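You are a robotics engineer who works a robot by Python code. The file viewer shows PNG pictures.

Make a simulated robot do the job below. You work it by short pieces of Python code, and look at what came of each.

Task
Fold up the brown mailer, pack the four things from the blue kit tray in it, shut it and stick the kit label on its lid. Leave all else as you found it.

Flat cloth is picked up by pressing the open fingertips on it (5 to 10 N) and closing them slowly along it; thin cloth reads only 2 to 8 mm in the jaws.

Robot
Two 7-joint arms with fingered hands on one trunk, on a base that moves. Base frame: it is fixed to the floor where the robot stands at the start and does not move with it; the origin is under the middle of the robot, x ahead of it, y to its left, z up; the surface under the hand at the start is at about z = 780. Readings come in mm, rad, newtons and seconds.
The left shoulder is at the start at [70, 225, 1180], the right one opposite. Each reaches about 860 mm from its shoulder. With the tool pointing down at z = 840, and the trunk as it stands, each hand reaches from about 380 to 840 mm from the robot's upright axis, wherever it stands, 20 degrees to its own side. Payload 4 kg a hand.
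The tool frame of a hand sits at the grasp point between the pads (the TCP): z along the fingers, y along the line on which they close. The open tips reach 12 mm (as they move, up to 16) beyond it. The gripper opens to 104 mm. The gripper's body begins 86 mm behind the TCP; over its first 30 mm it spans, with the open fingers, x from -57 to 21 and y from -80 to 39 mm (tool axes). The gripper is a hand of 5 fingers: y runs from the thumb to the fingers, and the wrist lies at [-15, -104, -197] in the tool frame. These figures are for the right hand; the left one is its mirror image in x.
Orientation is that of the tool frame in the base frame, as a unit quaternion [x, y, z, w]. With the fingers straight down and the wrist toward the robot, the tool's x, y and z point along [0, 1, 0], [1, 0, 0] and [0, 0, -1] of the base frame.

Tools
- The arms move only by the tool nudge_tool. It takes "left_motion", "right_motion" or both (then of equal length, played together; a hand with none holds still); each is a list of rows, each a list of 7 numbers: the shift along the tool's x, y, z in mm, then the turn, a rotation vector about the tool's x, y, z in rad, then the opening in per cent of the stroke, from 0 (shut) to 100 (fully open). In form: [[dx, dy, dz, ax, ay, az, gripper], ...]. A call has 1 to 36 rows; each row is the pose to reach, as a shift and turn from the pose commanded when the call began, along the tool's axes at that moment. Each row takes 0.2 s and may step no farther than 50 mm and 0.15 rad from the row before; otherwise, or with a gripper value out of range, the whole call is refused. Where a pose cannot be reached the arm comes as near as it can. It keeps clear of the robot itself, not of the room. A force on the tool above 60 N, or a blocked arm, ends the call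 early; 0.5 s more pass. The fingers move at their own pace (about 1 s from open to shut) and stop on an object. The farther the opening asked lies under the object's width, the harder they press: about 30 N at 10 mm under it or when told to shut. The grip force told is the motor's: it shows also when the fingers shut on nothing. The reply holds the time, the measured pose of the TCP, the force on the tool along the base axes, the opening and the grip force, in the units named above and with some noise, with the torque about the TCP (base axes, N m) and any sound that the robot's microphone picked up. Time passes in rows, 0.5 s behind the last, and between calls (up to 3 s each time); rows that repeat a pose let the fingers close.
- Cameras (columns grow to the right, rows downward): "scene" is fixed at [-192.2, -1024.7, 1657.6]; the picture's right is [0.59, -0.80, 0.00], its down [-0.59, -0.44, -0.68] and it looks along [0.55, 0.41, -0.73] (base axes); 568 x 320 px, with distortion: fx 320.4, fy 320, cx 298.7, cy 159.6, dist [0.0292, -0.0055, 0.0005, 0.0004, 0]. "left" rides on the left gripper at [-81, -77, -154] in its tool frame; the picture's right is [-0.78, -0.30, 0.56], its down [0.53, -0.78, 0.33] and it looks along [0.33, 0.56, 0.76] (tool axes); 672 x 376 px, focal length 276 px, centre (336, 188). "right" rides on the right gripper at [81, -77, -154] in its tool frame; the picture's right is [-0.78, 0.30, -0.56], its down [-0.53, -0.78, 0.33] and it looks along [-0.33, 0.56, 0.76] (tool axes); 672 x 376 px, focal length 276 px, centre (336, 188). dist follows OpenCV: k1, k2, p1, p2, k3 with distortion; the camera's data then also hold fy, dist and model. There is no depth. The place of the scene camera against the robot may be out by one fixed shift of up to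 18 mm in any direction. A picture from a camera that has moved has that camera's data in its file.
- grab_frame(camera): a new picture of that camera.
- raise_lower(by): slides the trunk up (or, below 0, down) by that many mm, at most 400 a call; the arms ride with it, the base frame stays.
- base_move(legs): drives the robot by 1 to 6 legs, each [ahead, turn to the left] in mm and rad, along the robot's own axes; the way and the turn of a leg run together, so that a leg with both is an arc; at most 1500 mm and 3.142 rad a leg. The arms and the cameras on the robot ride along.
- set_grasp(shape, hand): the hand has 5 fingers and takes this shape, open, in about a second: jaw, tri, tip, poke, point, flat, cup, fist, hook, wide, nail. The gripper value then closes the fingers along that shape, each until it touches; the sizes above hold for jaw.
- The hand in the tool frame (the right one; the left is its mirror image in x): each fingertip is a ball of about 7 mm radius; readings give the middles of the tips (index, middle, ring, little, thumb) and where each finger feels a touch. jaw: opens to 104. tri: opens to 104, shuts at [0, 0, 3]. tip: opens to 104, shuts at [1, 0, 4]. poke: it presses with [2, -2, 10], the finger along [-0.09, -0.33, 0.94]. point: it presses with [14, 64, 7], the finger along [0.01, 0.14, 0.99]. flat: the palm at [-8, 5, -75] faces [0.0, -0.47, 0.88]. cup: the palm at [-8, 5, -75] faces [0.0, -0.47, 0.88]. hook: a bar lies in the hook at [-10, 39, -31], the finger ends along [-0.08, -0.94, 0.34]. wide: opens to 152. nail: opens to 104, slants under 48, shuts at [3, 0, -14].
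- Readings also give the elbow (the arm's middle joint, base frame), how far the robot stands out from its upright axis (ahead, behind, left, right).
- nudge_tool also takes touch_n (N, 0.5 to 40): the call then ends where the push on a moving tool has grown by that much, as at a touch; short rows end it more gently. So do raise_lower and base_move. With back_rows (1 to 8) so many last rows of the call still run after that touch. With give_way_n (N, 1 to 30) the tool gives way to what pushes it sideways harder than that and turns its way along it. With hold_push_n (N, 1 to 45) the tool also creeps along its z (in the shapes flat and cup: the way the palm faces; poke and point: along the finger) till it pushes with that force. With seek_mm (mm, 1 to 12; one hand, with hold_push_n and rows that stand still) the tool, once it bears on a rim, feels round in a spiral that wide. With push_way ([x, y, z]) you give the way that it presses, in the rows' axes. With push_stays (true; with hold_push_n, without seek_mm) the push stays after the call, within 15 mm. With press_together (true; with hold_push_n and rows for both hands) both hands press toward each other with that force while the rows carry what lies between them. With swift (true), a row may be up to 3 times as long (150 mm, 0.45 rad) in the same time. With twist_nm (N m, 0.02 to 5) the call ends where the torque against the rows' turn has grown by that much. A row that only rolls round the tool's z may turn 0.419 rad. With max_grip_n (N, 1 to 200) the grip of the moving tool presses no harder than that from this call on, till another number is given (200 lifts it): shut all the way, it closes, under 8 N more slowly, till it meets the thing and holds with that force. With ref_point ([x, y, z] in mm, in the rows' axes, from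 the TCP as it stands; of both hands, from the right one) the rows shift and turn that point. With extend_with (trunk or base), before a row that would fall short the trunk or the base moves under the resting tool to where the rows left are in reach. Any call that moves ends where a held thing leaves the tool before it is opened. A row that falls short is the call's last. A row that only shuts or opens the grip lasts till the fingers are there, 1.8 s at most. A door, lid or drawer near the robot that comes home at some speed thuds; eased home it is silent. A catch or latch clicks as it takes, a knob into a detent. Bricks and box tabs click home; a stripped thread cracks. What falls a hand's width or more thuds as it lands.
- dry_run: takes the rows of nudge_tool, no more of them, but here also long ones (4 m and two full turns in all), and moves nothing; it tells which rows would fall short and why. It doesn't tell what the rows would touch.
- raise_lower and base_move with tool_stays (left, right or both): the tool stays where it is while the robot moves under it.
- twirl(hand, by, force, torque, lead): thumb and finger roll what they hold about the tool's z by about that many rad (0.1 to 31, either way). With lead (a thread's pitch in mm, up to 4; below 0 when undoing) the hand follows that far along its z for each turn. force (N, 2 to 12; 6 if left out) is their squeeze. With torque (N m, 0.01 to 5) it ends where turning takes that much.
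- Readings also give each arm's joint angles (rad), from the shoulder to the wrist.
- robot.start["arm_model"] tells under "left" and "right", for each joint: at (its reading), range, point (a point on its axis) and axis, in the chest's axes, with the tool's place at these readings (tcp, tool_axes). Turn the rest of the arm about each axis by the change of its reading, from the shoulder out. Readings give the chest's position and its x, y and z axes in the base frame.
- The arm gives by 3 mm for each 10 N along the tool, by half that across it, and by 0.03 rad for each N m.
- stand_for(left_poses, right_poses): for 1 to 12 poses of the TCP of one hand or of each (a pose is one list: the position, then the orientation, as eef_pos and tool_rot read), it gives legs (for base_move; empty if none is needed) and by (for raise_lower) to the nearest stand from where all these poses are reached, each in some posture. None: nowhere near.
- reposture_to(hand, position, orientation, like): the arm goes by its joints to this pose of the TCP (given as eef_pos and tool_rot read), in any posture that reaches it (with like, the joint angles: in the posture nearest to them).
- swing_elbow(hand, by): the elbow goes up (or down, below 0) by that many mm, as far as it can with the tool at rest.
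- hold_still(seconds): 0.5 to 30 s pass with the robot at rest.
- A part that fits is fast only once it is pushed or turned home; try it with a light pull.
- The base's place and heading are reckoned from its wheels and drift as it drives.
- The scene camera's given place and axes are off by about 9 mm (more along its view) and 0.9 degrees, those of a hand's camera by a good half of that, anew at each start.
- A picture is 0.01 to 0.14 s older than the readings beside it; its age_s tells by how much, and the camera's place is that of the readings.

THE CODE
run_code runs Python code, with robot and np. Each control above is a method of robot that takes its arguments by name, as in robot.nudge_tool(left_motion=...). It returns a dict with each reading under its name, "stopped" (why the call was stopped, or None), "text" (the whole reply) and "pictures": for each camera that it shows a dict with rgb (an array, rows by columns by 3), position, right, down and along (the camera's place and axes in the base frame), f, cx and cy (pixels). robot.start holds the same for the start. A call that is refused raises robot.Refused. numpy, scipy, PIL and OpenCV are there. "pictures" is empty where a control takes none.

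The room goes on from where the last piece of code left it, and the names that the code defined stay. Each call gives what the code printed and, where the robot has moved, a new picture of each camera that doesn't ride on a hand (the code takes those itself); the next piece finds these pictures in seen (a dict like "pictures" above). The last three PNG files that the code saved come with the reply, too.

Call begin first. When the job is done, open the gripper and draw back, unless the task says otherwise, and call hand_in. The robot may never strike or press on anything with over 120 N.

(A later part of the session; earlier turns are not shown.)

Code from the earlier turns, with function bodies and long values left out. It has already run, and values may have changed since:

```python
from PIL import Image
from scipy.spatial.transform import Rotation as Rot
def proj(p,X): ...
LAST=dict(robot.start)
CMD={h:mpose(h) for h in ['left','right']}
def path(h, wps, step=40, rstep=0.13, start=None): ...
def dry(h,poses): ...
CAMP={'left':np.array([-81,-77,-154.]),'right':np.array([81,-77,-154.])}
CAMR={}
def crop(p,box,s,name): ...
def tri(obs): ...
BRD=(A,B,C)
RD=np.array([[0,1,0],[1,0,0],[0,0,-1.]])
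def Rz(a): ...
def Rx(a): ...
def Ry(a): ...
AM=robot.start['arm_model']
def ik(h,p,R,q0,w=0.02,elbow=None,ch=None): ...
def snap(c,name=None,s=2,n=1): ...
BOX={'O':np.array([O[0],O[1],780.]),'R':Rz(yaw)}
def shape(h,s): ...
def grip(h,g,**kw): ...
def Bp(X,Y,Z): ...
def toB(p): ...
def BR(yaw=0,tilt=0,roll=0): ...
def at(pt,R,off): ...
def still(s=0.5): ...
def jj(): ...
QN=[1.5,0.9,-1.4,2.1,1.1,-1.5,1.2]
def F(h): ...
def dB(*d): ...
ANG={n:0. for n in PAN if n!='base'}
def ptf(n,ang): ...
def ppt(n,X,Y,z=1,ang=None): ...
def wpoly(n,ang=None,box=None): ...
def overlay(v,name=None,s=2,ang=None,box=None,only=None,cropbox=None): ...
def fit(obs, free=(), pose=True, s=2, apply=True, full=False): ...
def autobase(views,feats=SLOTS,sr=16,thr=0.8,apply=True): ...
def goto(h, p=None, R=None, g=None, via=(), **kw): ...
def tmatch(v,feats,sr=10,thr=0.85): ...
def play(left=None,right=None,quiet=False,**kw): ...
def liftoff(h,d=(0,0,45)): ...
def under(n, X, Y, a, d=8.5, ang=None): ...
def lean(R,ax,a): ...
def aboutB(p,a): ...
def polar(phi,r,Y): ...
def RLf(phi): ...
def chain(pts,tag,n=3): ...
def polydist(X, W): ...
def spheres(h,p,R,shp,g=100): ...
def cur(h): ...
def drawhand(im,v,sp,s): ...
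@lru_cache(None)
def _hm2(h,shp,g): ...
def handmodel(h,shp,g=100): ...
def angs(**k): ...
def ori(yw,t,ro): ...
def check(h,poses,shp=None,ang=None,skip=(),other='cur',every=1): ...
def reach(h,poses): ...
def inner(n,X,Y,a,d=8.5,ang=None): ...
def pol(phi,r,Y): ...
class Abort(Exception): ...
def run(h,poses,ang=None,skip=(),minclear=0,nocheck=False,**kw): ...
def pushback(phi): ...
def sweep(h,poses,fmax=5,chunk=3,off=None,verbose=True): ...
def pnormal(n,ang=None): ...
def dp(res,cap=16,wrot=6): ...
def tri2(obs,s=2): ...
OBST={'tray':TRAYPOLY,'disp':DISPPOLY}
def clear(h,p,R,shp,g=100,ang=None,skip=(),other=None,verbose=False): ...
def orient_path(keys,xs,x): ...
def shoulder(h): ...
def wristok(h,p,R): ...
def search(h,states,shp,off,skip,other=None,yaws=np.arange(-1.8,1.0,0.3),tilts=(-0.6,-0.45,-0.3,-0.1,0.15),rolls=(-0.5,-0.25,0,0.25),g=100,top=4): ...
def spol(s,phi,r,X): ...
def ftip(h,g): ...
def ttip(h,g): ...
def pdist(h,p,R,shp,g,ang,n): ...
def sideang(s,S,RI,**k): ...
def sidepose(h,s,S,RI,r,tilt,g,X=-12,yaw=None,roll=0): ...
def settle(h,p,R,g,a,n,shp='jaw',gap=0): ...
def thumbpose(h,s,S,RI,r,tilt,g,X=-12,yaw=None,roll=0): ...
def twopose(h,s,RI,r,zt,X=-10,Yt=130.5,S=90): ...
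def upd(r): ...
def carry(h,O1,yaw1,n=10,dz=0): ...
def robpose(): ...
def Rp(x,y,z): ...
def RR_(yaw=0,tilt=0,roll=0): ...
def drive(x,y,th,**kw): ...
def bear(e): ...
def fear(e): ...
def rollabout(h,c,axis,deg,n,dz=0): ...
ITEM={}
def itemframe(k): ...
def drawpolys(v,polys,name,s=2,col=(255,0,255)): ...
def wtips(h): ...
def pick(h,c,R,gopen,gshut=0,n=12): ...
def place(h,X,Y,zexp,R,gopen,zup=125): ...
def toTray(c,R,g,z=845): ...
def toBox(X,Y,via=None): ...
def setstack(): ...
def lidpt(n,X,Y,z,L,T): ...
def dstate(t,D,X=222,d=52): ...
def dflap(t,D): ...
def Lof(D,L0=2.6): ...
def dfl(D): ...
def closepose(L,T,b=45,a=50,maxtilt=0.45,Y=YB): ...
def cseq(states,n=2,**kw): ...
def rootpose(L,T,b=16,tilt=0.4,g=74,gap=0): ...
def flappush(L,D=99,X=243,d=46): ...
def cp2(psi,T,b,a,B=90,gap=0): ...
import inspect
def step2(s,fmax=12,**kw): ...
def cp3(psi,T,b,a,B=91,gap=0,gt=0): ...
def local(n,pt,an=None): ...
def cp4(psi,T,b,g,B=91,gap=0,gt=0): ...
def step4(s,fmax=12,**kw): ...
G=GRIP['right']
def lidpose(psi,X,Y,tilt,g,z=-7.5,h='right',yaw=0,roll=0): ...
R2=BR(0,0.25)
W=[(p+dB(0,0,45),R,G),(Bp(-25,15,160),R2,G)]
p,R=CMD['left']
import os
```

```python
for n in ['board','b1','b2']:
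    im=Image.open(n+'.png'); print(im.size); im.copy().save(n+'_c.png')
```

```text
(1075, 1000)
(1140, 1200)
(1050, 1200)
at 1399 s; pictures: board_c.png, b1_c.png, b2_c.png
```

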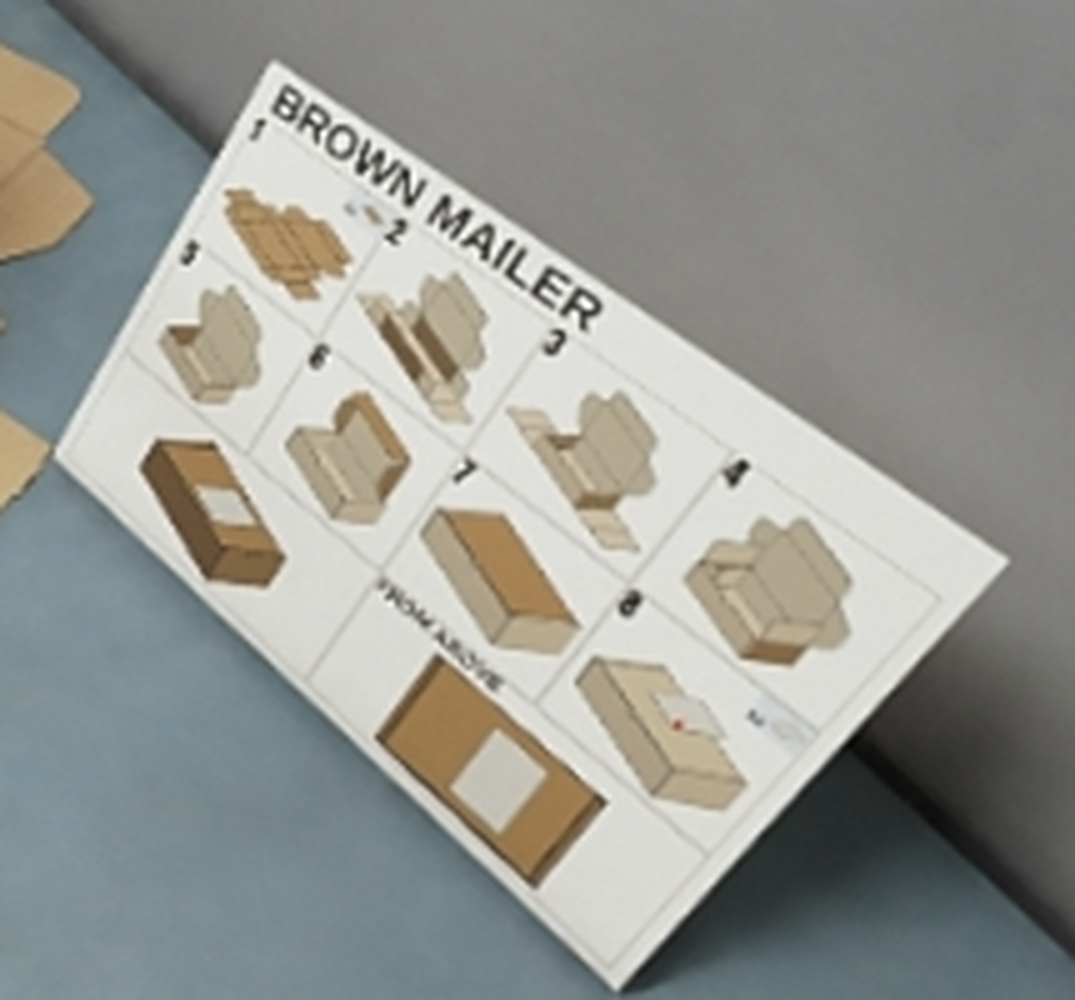

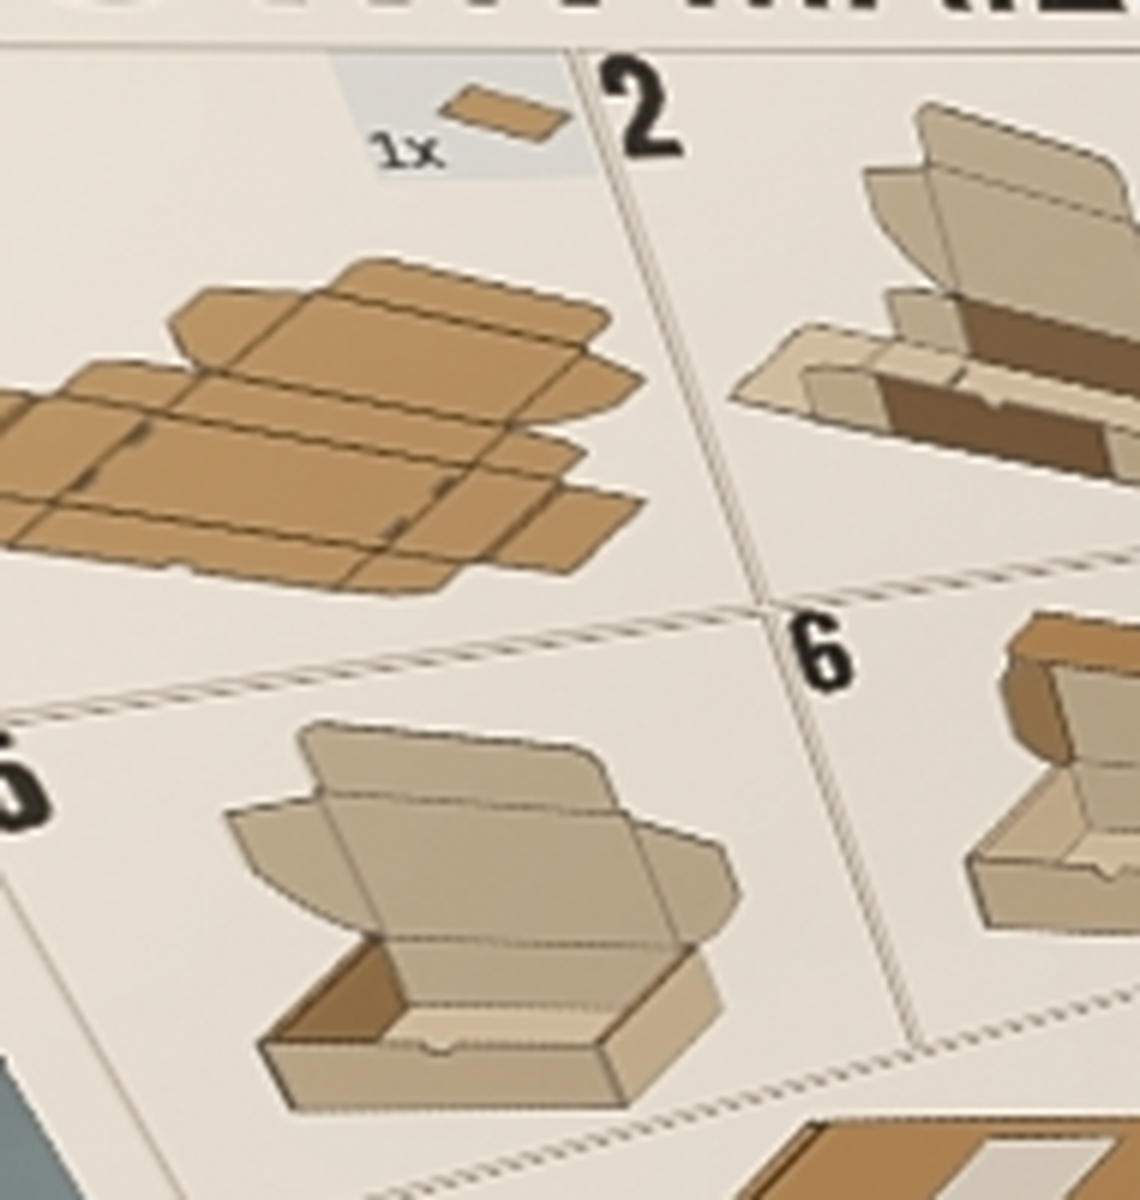

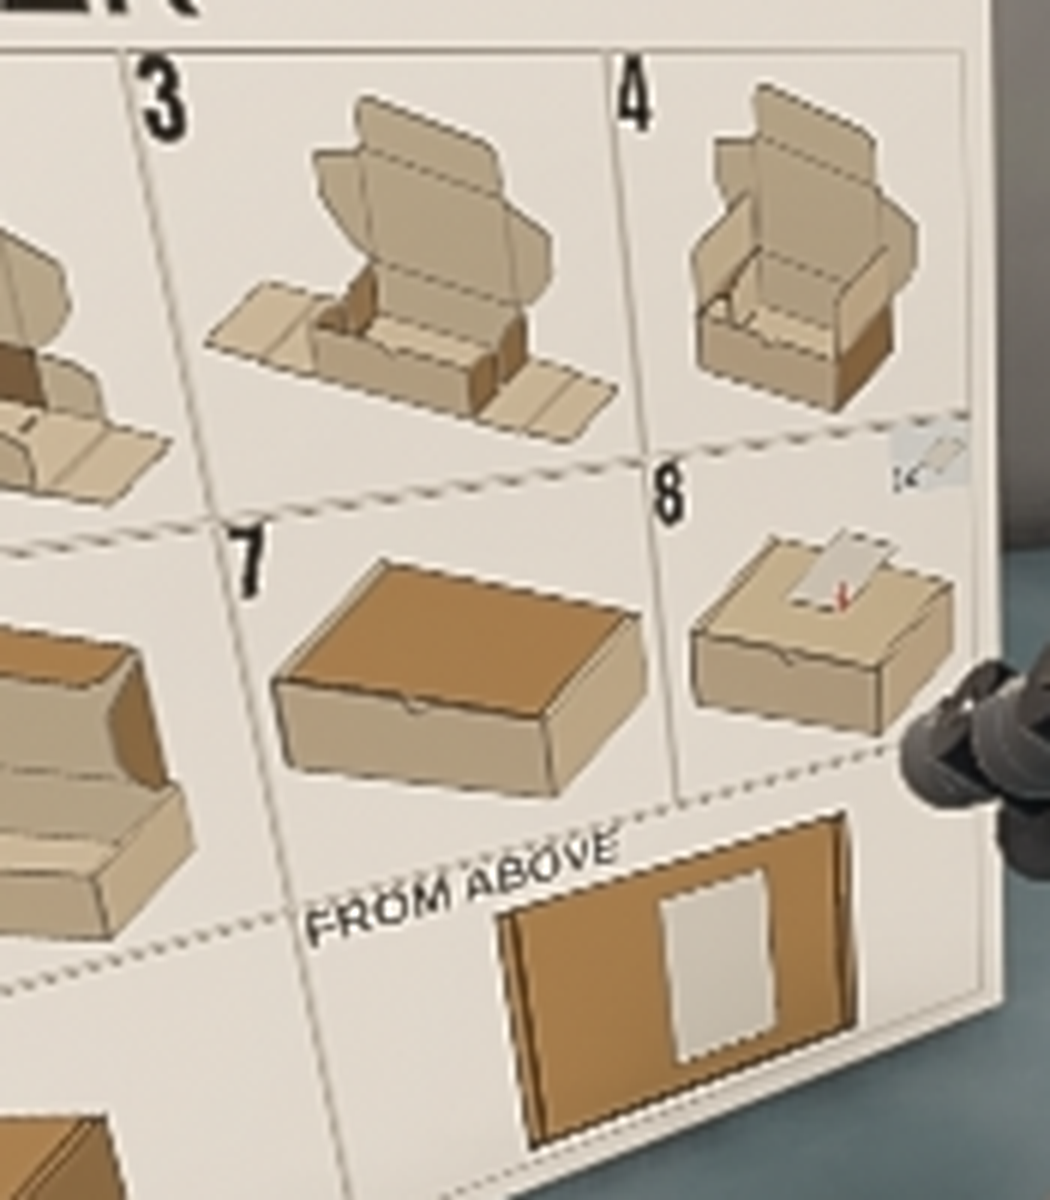

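```python
print(ITEM['label'],ITEM['disp'],OBST.keys(),OBST['disp'],OBST['tray'])
print(CMD['left'][0],CMD['left'][1],shoulder('left'),shoulder('right'))
LD=np.array([0.964,-0.264,0]); LN=np.array([0.264,0.964,0]); LC=np.array([606,-194,857.]); LYAW=np.arctan2(LD[1],LD[0])
def LR(yaw=0,tilt=0,roll=0): return Rz(LYAW+yaw)@RD@Rx(tilt)@Ry(roll)
for t,d,hh in [(-0.3,40,90),(-0.6,50,70),(-0.9,60,40),(-1.0,60,20)]:
    R=LR(0,t); p=LC-LD*d+[0,0,hh]
    print(t,wristok('left',p,R),clear('left',p,R,'jaw',30,other=cur('right'),verbose=True)[:3],reach('left',path('left',[(p,R,30)],step=100,rstep=0.3)))
```

```text
[[ 727.08 -187.37  857.87]
 [ 710.76 -262.72  856.19]
 [ 599.99 -232.2   857.85]
 [ 612.42 -156.01  860.02]] [[ 756.2  -174.67  854.96]
 [ 731.51 -288.11  854.25]
 [ 626.12 -259.89  854.76]
 [ 656.04 -147.22  855.23]
 [ 657.48 -149.72  784.39]
 [ 625.23 -258.5   787.05]] dict_keys(['tray', 'disp', 'stack']) [[ 756. -175.  858.]
 [ 731. -288.  858.]
 [ 622. -260.  858.]
 [ 650. -146.  858.]] [[ 355.   92.  800.]
 [ 266. -128.  800.]
 [ 574. -257.  800.]
 [ 662.  -37.  800.]]
[ 381.43 -275.06  962.2 ] [[ 0.88 -0.26 -0.41]
 [-0.44 -0.78 -0.44]
 [-0.21  0.56 -0.8 ]] [ -48.83  -89.12 1165.59] [-203.95 -511.54 1165.59]
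-0.3 151.22316761682595 [('disp', 96, 'tip'), ('tray', 130, 'ttip'), ('table', 150, 'ttip')] every row is in reach
-0.6 182.70515384961743 [('disp', 91, 'tip'), ('tray', 104, 'ttip'), ('table', 124, 'ttip')] every row is in reach
-0.9 173.33370068293414 [('tray', 70, 'ttip'), ('disp', 84, 'tip'), ('table', 90, 'ttip')] every row is in reach
-1.0 153.14412348932893 [('tray', 46, 'wrist'), ('table', 66, 'wrist'), ('disp', 76, 'tip')] every row is in reach
at 1399 s; pictures: scene
```

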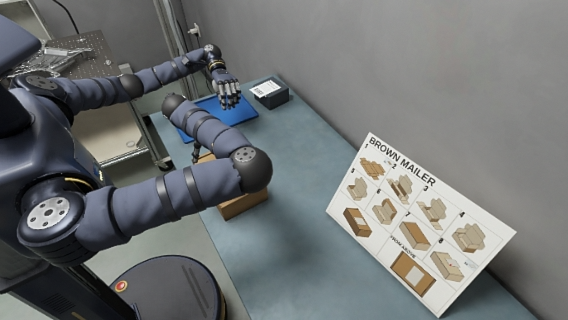

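```python
pR,RR=Bp(40,-70,200),BR(0.2,0.0)
print(wristok('right',pR,RR),clear('right',pR,RR,'jaw',80,other=cur('left'),verbose=True))
run('right',path('right',[(pR,RR,80)]),minclear=15)
LV=[]
for i,(yw,t,d,s_,hh) in enumerate([(0,-0.3,10,-60,110),(0,-0.75,40,-70,70),(0,-1.0,50,-30,20)]):
    R=LR(yw,t); p=LC-LD*d+LN*s_+[0,0,hh]
    run('left',path('left',[(p,R,60)]),minclear=20); still()
    v=snap('left',False,3); LV.append(v)
    drawpolys(v,[ITEM['label'],ITEM['disp'][:4]],'t%d'%i)
```

```text
80.3219243571312 [('B', 112, 'tip'), ('L', 112, 'tip'), ('Ir', 117, 'ttip'), ('Rr', 117, 'ttip'), ('stack', 148, 'ttip'), ('tray', 373, 'tip'), ('disp', 429, 'fing')]
at 1408 s; pictures: scene, t0.png, t1.png, t2.png
```

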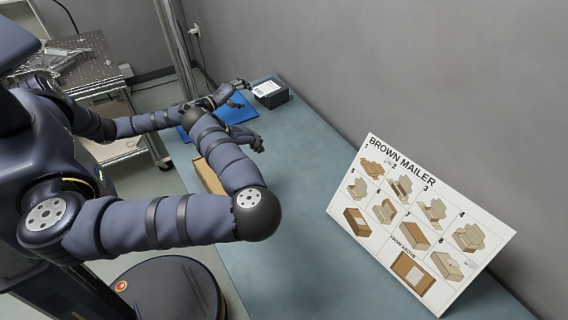

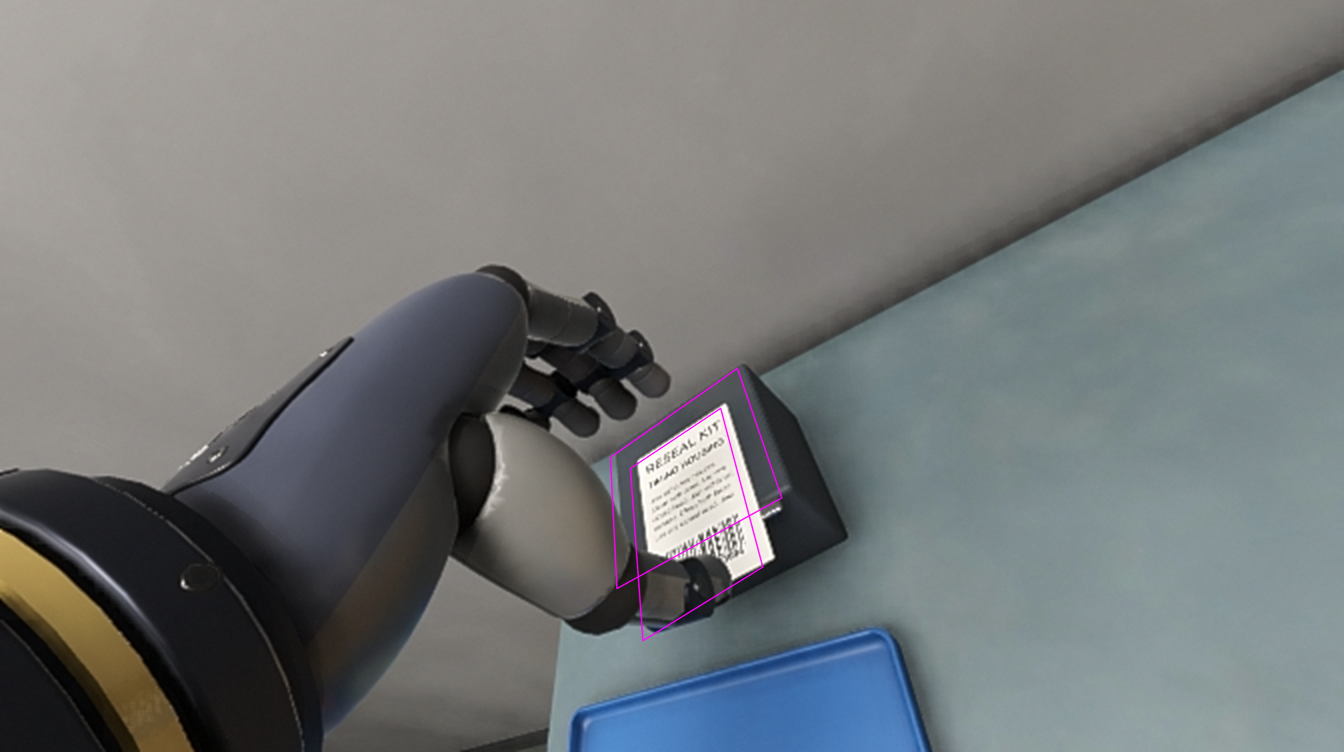

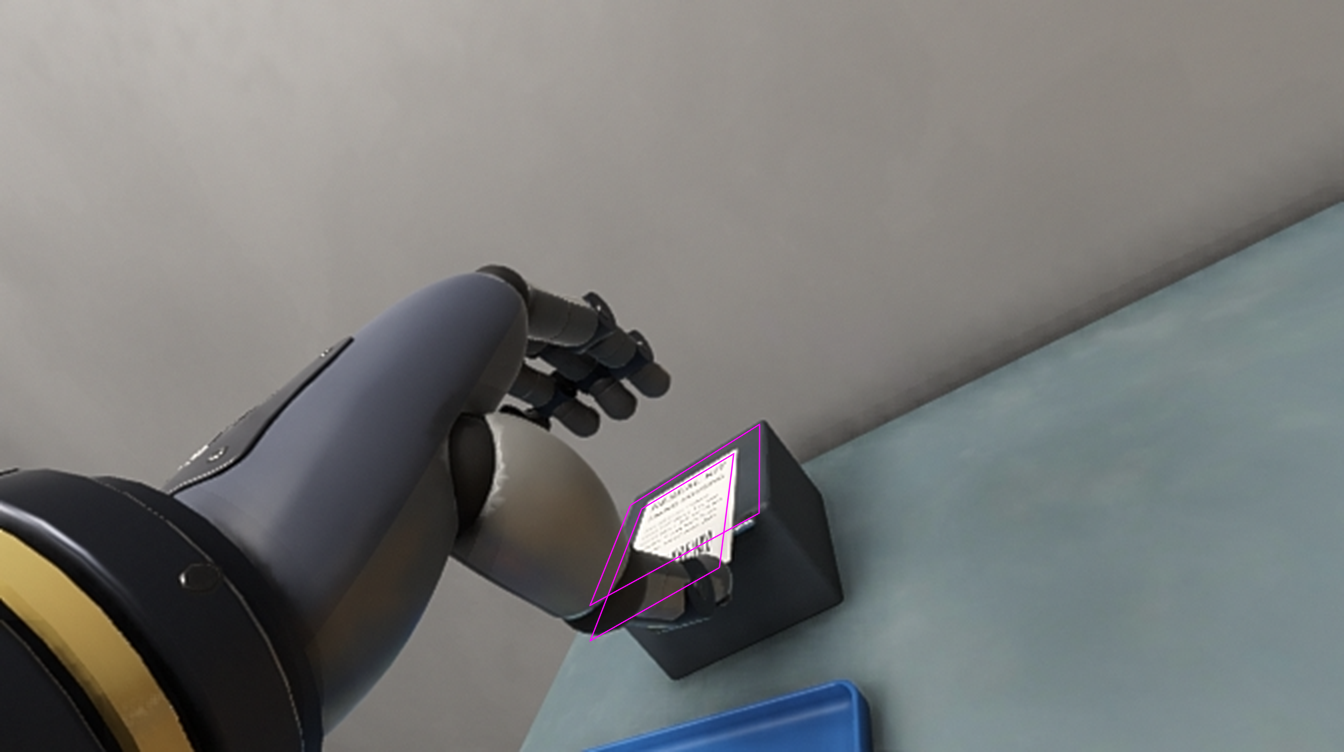

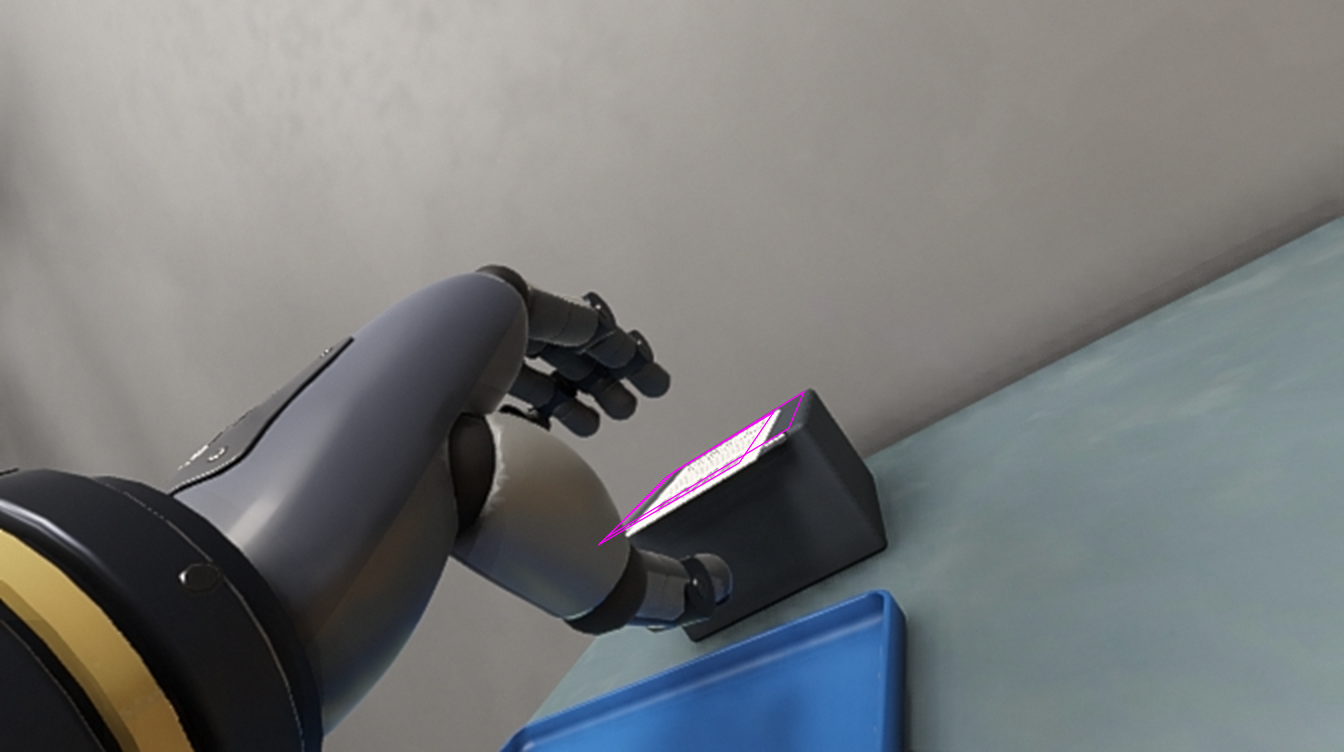

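```python
LV=[]
cands=[(0.0,-0.25,-60,90,90),(0.0,-0.75,-30,95,60),(-0.75,-0.8,-30,90,35)]
for i,(yw,t,d,s_,hh) in enumerate(cands):
    R=LR(yw,t); p=LC-LD*d+LN*s_+[0,0,hh]
    c=p+R@CAMP['left']; Rc=R@CAMR['left']
    vv=dict(position=c,right=Rc[:,0],down=Rc[:,1],along=Rc[:,2],f=276,cx=336,cy=188)
    print(i,c,proj(vv,ITEM['label']).round().tolist(),wristok('left',p,R),clear('left',p,R,'jaw',60,other=cur('right'),verbose=True)[:3])
```

```text
0 [ 557.5  -171.43 1077.16] [[427.0, 205.0], [504.0, 157.0], [622.0, 275.0], [498.0, 337.0]] 26.25968797989185 [('disp', 76, 'ttip'), ('tray', 129, 'ttip'), ('table', 147, 'ttip')]
1 [ 483.02 -145.86  977.19] [[437.0, 210.0], [518.0, 164.0], [626.0, 227.0], [474.0, 301.0]] 83.72233935297743 [('disp', 47, 'ttip'), ('tray', 81, 'ttip'), ('table', 101, 'ttip')]
2 [503.5  -18.12 944.06] [[359.0, 229.0], [402.0, 187.0], [489.0, 164.0], [441.0, 225.0]] -38.77675001161117 [('disp', 45, 'ttip'), ('tray', 55, 'ttip'), ('table', 75, 'ttip')]
at 1408 s; pictures: none, as the robot has not moved
```

```python
LV=[]
cands=[(0.0,-0.85,-10,75,55),(0.0,-0.25,-50,85,70),(-0.6,-0.8,40,85,25)]
for i,(yw,t,d,s_,hh) in enumerate(cands):
    R=LR(yw,t); p=LC-LD*d+LN*s_+[0,0,hh]
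    print(wristok('left',p,R))
    run('left',path('left',[(p,R,60)]),minclear=15); still()
    v=snap('left',False,4); LV.append(v)
    uv=proj(v,ITEM['label']).mean(0); x0=int(min(max(uv[0]-140,0),672-280)); y0=int(min(max(uv[1]-110,0),376-220))
    print(x0,y0); v['c0']=(x0,y0)
    crop(v,(x0,y0,x0+280,y0+220),4,'t%d.png'%i)
```

```text
103.80790076632218
321 113
35.07642173638044
337 110
46.33277353960386
240 82
at 1414 s; pictures: scene, t0.png, t1.png, t2.png
```

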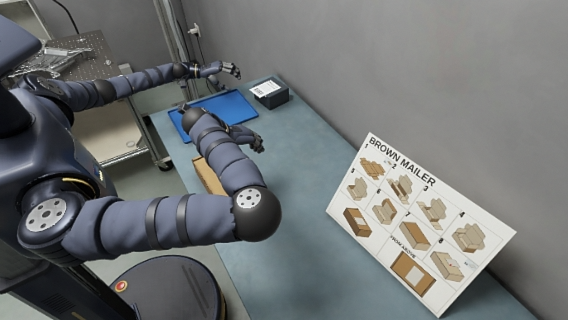

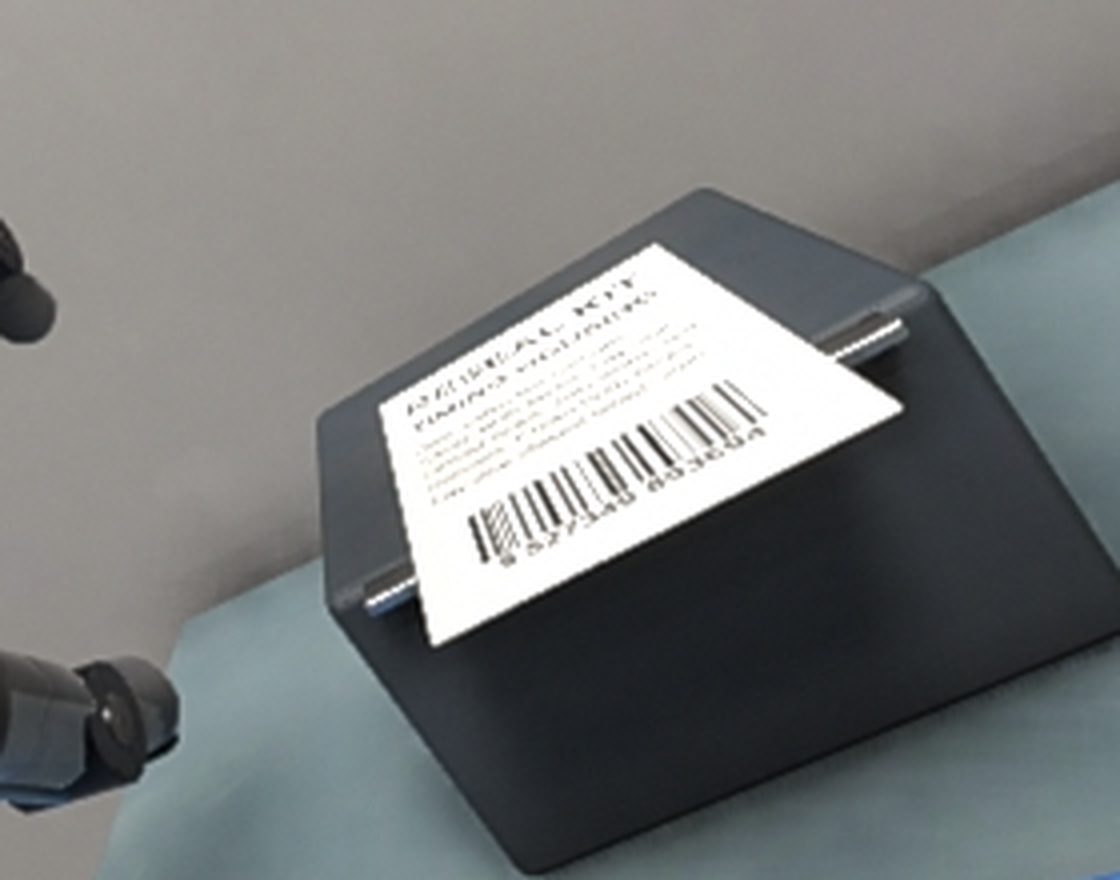

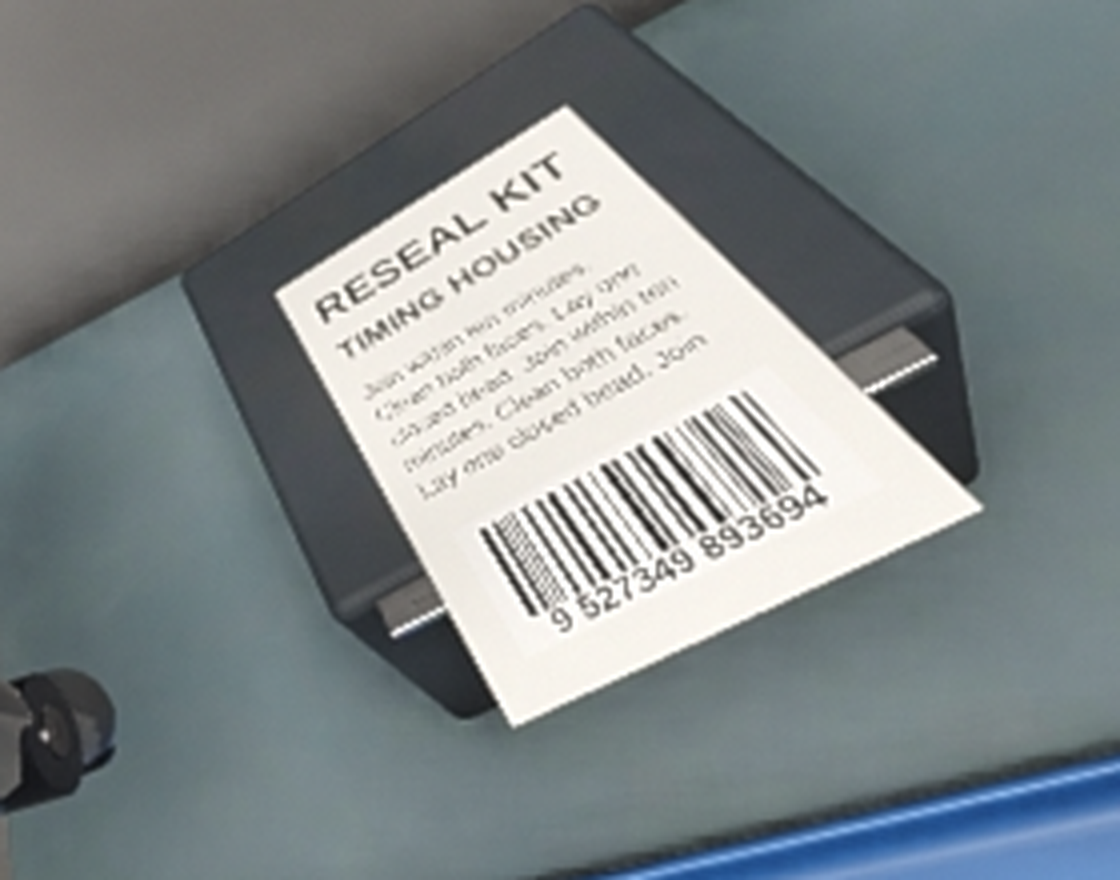

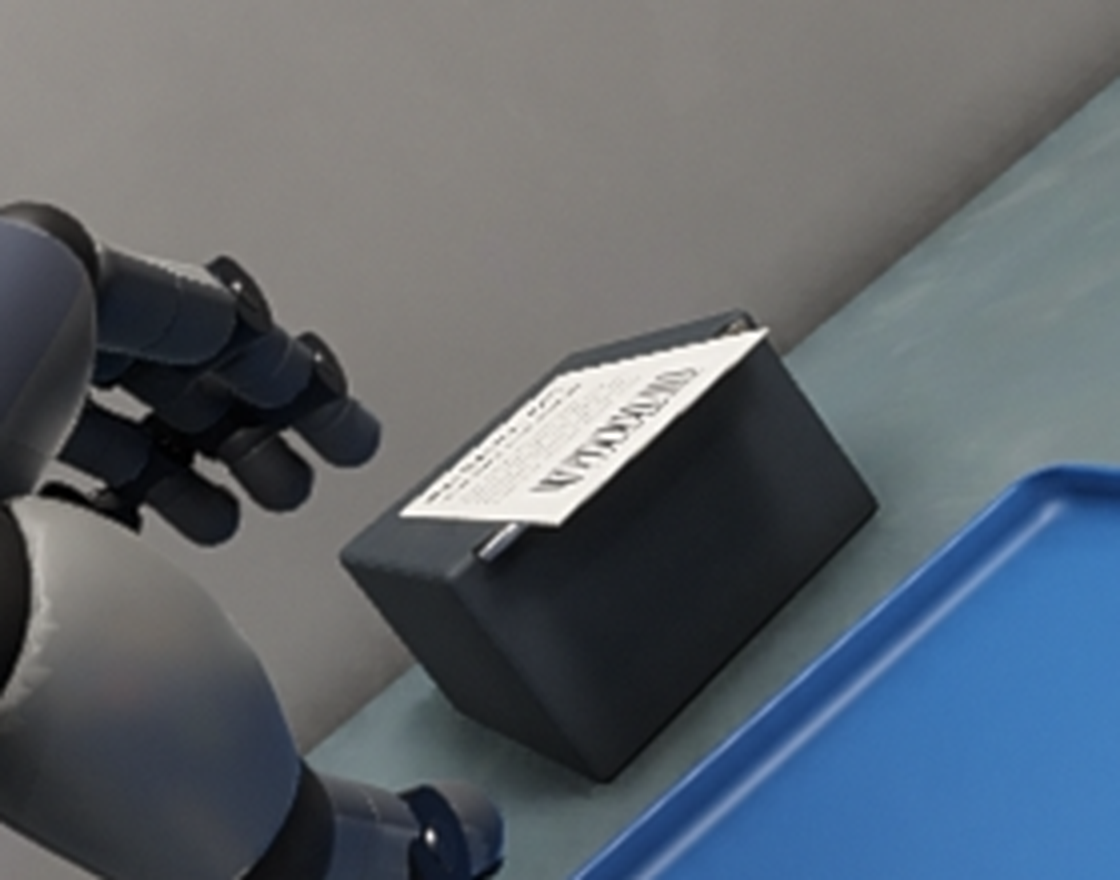

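```python
def tri4(obs): return tri([(LV[i],LV[i]['c0'][0]+(u+.5)/4-.5,LV[i]['c0'][1]+(w+.5)/4-.5) for i,u,w in obs])
pts={'farL':[(0,379,406),(1,274,293),(2,399,517)],'farR':[(0,655,241),(1,567,104)],'nearR':[(0,906,408),(1,985,509),(2,769,327)],'nearL':[(0,433,647),(1,514,728),(2,558,525)],
 'plL':[(0,367,606),(1,392,637),(2,480,557)],'plR':[(0,902,322),(1,938,357)],'dNL':[(0,330,604),(1,334,610),(2,450,577)],'dNR':[(0,932,284),(1,946,292)],'dFL':[(0,317,420),(1,183,280),(2,340,556)],'dFR':[(0,705,187),(1,592,3)],'bNL':[(0,528,876),(1,460,718),(2,603,782)]}
Q={}
for k,o in pts.items():
    r=tri4(o); print(k,r); Q[k]=np.array(r[0]) if isinstance(r,tuple) else np.array(r)
print(np.linalg.norm(Q['farL']-Q['nearL']),np.linalg.norm(Q['farR']-Q['nearR']),np.linalg.norm(Q['nearL']-Q['nearR']),np.linalg.norm(Q['farL']-Q['farR']))
ITEM['label']=np.array([Q[k] for k in('farL','farR','nearR','nearL')])
LC=(Q['nearL']+Q['nearR'])/2; LD=(Q['farL']+Q['farR'])/2-LC; print(LC,LD); LD[2]=0; LD/=np.linalg.norm(LD); LN=np.cross([0,0,1],LD); LYAW=np.arctan2(LD[1],LD[0]); print(np.degrees(LYAW))
for k in Q: print(k,np.array([(Q[k]-LC)@LD,(Q[k]-LC)@LN,Q[k][2]]).round(1))
```

```text
farL (array([ 731.09, -193.55,  855.6 ]), [array([ 0.1, -0.1]), array([-0.8,  0.2]), array([ 0.5, -0.1])])
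farR (array([ 710.58, -267.16,  856.77]), [array([ 0.5, -0.4]), array([-0.6,  0.4])])
nearR (array([ 601.2 , -238.71,  856.29]), [array([ 0.5, -1.4]), array([-1.2,  0.7]), array([0.3, 0.3])])
nearL (array([ 620.34, -165.56,  855.34]), [array([ 0.7, -0.4]), array([-1.2,  0.5]), array([ 0.3, -0.1])])
plL (array([ 647.18, -160.14,  854.26]), [array([-0.2,  0. ]), array([-1.1, -0.1]), array([ 0.9, -0.2])])
plR (array([ 621.98, -256.15,  854.91]), [array([ 1. , -0.7]), array([-1.2,  0.6])])
dNL (array([ 658.98, -155.1 ,  853.06]), [array([ 0.5, -0.4]), array([-0.1,  0.5]), array([-0.3,  0.1])])
dNR (array([ 629.49, -267.34,  853.2 ]), [array([ 0.7, -0.4]), array([-0.8,  0.4])])
dFL (array([ 758.67, -180.38,  853.52]), [array([ 0.2, -0.3]), array([-0.5,  0.3]), array([0.2, 0.1])])
dFR (array([ 730.34, -293.  ,  853.65]), [array([ 0.5, -0.4]), array([-0.6,  0.5])])
bNL (array([ 657.89, -154.49,  783.36]), [array([-0.4, -0.6]), array([-0.5,  0.1]), array([0.8, 0.1])])
114.23632844032271 113.02496954099007 75.62174078597708 76.43230206078292
[ 610.77 -202.13  855.81] [110.07 -28.22   0.37]
-14.381379284990317
farL [114.4  38.2 855.6]
farR [112.8 -38.2 856.8]
nearR [ -0.2 -37.8 856.3]
nearL [  0.2  37.8 855.3]
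plL [ 24.8  49.7 854.3]
plR [ 24.3 -49.5 854.9]
dNL [ 35.   57.5 853.1]
dNR [ 34.3 -58.5 853.2]
dFL [137.9  57.8 853.5]
dFR [138.4 -58.3 853.7]
bNL [ 33.8  57.9 783.4]
at 1414 s; pictures: none, as the robot has not moved
```

```python
OBST['disp']=np.array([Q[k] for k in('dFL','dFR','dNR','dNL')]); OBST['disp'][:,2]=854
print(AM['left']['range'],AM['right']['range'],QN)
print(LAST['left_joint angles'])
```

```text
@lru_cache(None)
[[-1.15192, 2.96706], [-0.40143, 2.56563], [-2.56563, 2.56563], [0.03491, 2.51327], [-2.86234, 2.86234], [-2.00713, 2.00713], [-3.00197, 3.00197]] [[-1.15192, 2.96706], [-0.40143, 2.56563], [-2.56563, 2.56563], [0.03491, 2.51327], [-2.86234, 2.86234], [-2.00713, 2.00713], [-3.00197, 3.00197]] [1.5, 0.9, -1.4, 2.1, 1.1, -1.5, 1.2]
[0.559, 0.89, -0.436, 0.997, 2.492, -0.71, -1.609]
at 1414 s; pictures: none, as the robot has not moved
```

```python
vr=snap('right',False,3)
drawpolys(vr,[],'r')
```

```text
at 1414 s; pictures: r.png
```

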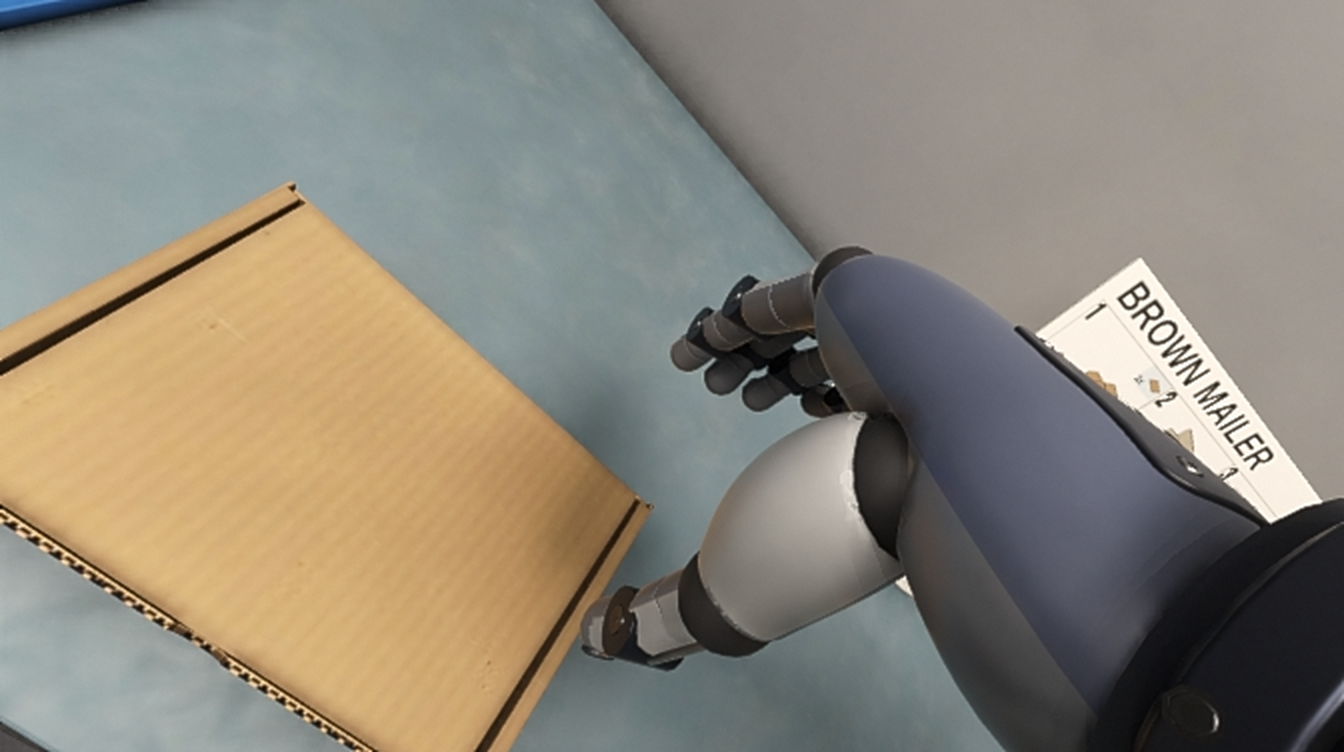

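```python
def PU(yawW,slope=0,roll=0):
    # palm-up: z along heading yawW, sloping down by slope, y down
    z=np.array([np.cos(yawW)*np.cos(slope),np.sin(yawW)*np.cos(slope),-np.sin(slope)]); x=np.array([np.sin(yawW),-np.cos(yawW),0]); y=np.cross(z,x)
    return np.array([x,y,z]).T@Rz(roll)
BY=np.arctan2(BOX['R'][1,0],BOX['R'][0,0])
Rk=PU(LYAW); pk=at(LC+LD*11,Rk,[0,0,3.5])
Rpl=PU(BY,0.32); ppl=at(Bp(57,-20,77),Rpl,[0,0,3.5+103])
print(Rk,pk,toB(ppl),wristok('left',pk,Rk),wristok('left',ppl,Rpl))
print(clear('left',pk,Rk,'tri',20,verbose=True),clear('left',ppl,Rpl,'tri',0,verbose=True))
rng=np.random.default_rng(0); rg=np.array(AM['left']['range'])
for nm,(p,R) in {'pick':(pk,Rk),'place':(ppl,Rpl)}.items():
    seen_=[]
    for i in range(14):
        q0=np.r_[[0.8,0.6,-0.5,1.4],rng.uniform(rg[4:,0],rg[4:,1])*0.8]
        q,e,er,pts=ik('left',p,R,q0)
        if e<1 and er<0.01: print(nm,q.round(2).tolist(),pts[3].round())
Rv=PU(LYAW,0.3); pv=pk-LD*90+[0,0,90]
cp,cR=CMD['left']; print(Rot.from_matrix(cR.T@Rv).as_rotvec())
```

```text
[[-0.25  0.    0.97]
 [-0.97  0.   -0.25]
 [ 0.   -1.    0.  ]] [ 618.03 -203.99  855.81] [-44.09 -20.   110.5 ] 104.5075647188811 73.87934211485765
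[('tray', 9, 'fing'), ('disp', 16, 'tip'), ('table', 29, 'fing'), ('Sl', 163, 'wrist'), ('Rl', 163, 'wrist'), ('B', 166, 'wrist'), ('stack', 224, 'wrist')] [('F', 7, 'fing'), ('L', 11, 'fing'), ('T', 11, 'fing'), ('Rr', 57, 'little'), ('stack', 60, 'tip'), ('tray', 300, 'fing'), ('disp', 476, 'tip')]
pick [0.68, 0.67, -0.74, 1.37, 0.33, -0.82, -2.41] [188.  33. 967.]
pick [0.87, 0.78, -1.09, 1.37, -2.77, 0.75, 0.98] [ 210.   51. 1012.]
pick [0.67, 0.66, -0.71, 1.37, -2.81, 0.82, 0.71] [186.  30. 963.]
pick [0.77, 0.73, -0.92, 1.37, 0.36, -0.78, -2.28] [200.  44. 990.]
pick [0.52, -0.02, 0.3, 1.37, 0.02, -0.96, 2.9] [ 122. -152.  888.]
pick [0.59, 0.57, -0.53, 1.37, -2.85, 0.86, 0.56] [172.  12. 939.]
pick [0.63, 0.62, -0.63, 1.37, 0.31, -0.84, -2.5] [180.  23. 952.]
pick [0.68, 0.67, -0.74, 1.37, -2.81, 0.82, 0.73] [187.  32. 966.]
pick [0.5, 0.05, 0.2, 1.37, 0.06, -0.96, 3.0] [ 124. -129.  886.]
pick [0.79, 0.74, -0.95, 1.37, 0.36, -0.78, -2.26] [202.  45. 994.]
pick [0.98, 0.81, -1.27, 1.37, 0.38, -0.72, -2.04] [ 220.   54. 1034.]
pick [0.5, 0.05, 0.2, 1.37, 0.06, -0.96, 3.0] [ 124. -129.  886.]
pick [0.57, 0.54, -0.46, 1.37, -2.86, 0.87, 0.51] [167.   4. 931.]
place [0.15, -0.08, -1.04, 2.23, -0.47, -2.01, -2.38] [  -7. -151.  843.]
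place [-0.29, -0.4, -0.84, 2.23, 2.3, 1.66, 0.31] [-165. -197.  875.]
place [1.04, 0.14, -1.63, 2.23, -2.67, 2.01, 1.85] [ 228. -160.  997.]
place [1.04, 0.14, -1.63, 2.23, 0.47, -2.01, -1.29] [ 228. -160.  997.]
place [0.15, -0.08, -1.04, 2.23, -0.47, -2.01, -2.38] [  -7. -151.  843.]
place [1.04, 0.14, -1.63, 2.23, 0.47, -2.01, -1.29] [ 228. -160.  997.]
place [0.15, -0.08, -1.04, 2.23, -0.47, -2.01, -2.38] [  -7. -151.  843.]
place [1.04, 0.14, -1.63, 2.23, -2.67, 2.01, 1.85] [ 228. -160.  997.]
place [1.26, 0.11, -1.79, 2.23, -2.49, 1.88, 2.06] [ 252. -179. 1060.]
place [1.04, 0.14, -1.63, 2.23, -2.67, 2.01, 1.85] [ 228. -160.  997.]
place [-0.04, -0.21, -0.94, 2.23, 2.49, 1.88, 0.55] [ -77. -167.  845.]
[0.75 0.64 2.66]
at 1414 s; pictures: none, as the robot has not moved
```

```python
cp,cR=CMD['left']
pH=np.array([560,-130,990.])
run('left',path('left',[(pH,cR,60)]),minclear=20)
shape('left','tri'); still(); grip('left',30)
Rv=PU(LYAW,0.15); pv=pk-LD*50+[0,0,100]
PP=path('left',[(pv,Rv,30)],rstep=0.12)
q=np.array(LAST['left_joint angles'])
for i,(p,R,g) in enumerate(PP):
    q,e,er,pts=ik('left',p,R,q)
    if i%3==0 or i==len(PP)-1: print(i,q.round(2).tolist(),round(e,1),round(er,3),pts[3].round(),round(clear('left',p,R,'tri',30,other=cur('right'))))
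print(dry('left',PP)[:600])
```

```text
0 [0.61, 1.12, -0.54, 1.41, 2.33, -0.52, -1.27] 0.0 0.0 [ 148.  152. 1050.] 154
3 [0.74, 1.1, -0.62, 1.38, 2.15, -0.67, -1.41] 0.0 0.0 [ 164.  143. 1058.] 149
6 [0.86, 1.08, -0.7, 1.39, 1.96, -0.78, -1.54] 0.0 0.0 [ 177.  134. 1067.] 145
9 [0.95, 1.06, -0.79, 1.42, 1.76, -0.87, -1.67] 0.0 0.0 [ 189.  125. 1075.] 139
12 [1.02, 1.04, -0.87, 1.47, 1.56, -0.94, -1.79] 0.0 0.0 [ 198.  117. 1082.] 130
15 [1.07, 1.02, -0.96, 1.54, 1.35, -0.99, -1.9] 0.0 0.0 [ 205.  109. 1086.] 122
18 [1.11, 1.0, -1.05, 1.61, 1.12, -1.03, -2.01] 0.0 0.0 [ 211.  103. 1087.] 114
21 [1.13, 0.98, -1.14, 1.67, 0.89, -1.06, -2.13] 0.0 0.0 [ 214.   97. 1087.] 107
23 [1.13, 0.97, -1.21, 1.7, 0.73, -1.07, -2.21] 0.0 0.0 [ 216.   94. 1085.] 102
every row is in reach
left fingertips at the last pose, as now bent (base frame): [[573.0, -183.0, 933.0], [569.0, -201.0, 933.0], [513.0, -203.0, 971.0], [504.0, -212.0, 973.0], [577.0, -193.0, 978.0]]
at 1418 s; pictures: scene
```

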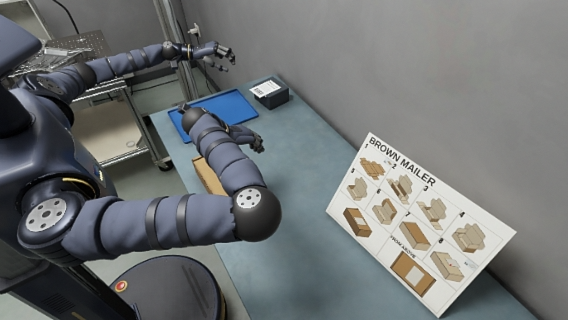

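```python
run('left',PP,minclear=20)
print(LAST['left_joint angles'])
Rk=PU(LYAW,0.03); pk=at(LC+LD*11,Rk,[0,0,3.5])
PP=path('left',[(pk-LD*40+[0,0,20],Rk,20),(pk-LD*36,Rk,18)],step=20)
print(check('left',PP))
run('left',PP,minclear=5); still()
def lab(p): p=np.array(p); return np.array([(p-LC)@LD,(p-LC)@LN,p[2]-LC[2]]).round(1)
print([lab(t) for t in wtips('left')],LAST['left_fingertips'],F('left'))
v=snap('left',False,3); drawpolys(v,[ITEM['label']],'l')
vs=snap('scene',False,4); crop(vs,(170,60,310,150),8,'s.png')
```

```text
[1.119, 0.967, -1.194, 1.691, 0.731, -1.068, -2.22]
(11, 6, ('tray', 11, 'fing'))
[array([-24.7,   9.1, -19.2]), array([-24.7,  -9.2, -18.5]), array([-81.9, -25.2,   6.7]), array([-89.6, -36.2,   8.1]), array([-24.6,   0.6,  15.6])] [[-9.1, 17.3, 3.6], [9.2, 16.6, 3.5], [25.2, -6.6, -54.6], [36.2, -7.7, -62.3], [-0.5, -17.5, 2.4]] [-0.19 -0.15 -0.36]
at 1426 s; pictures: scene, l.png, s.png
```

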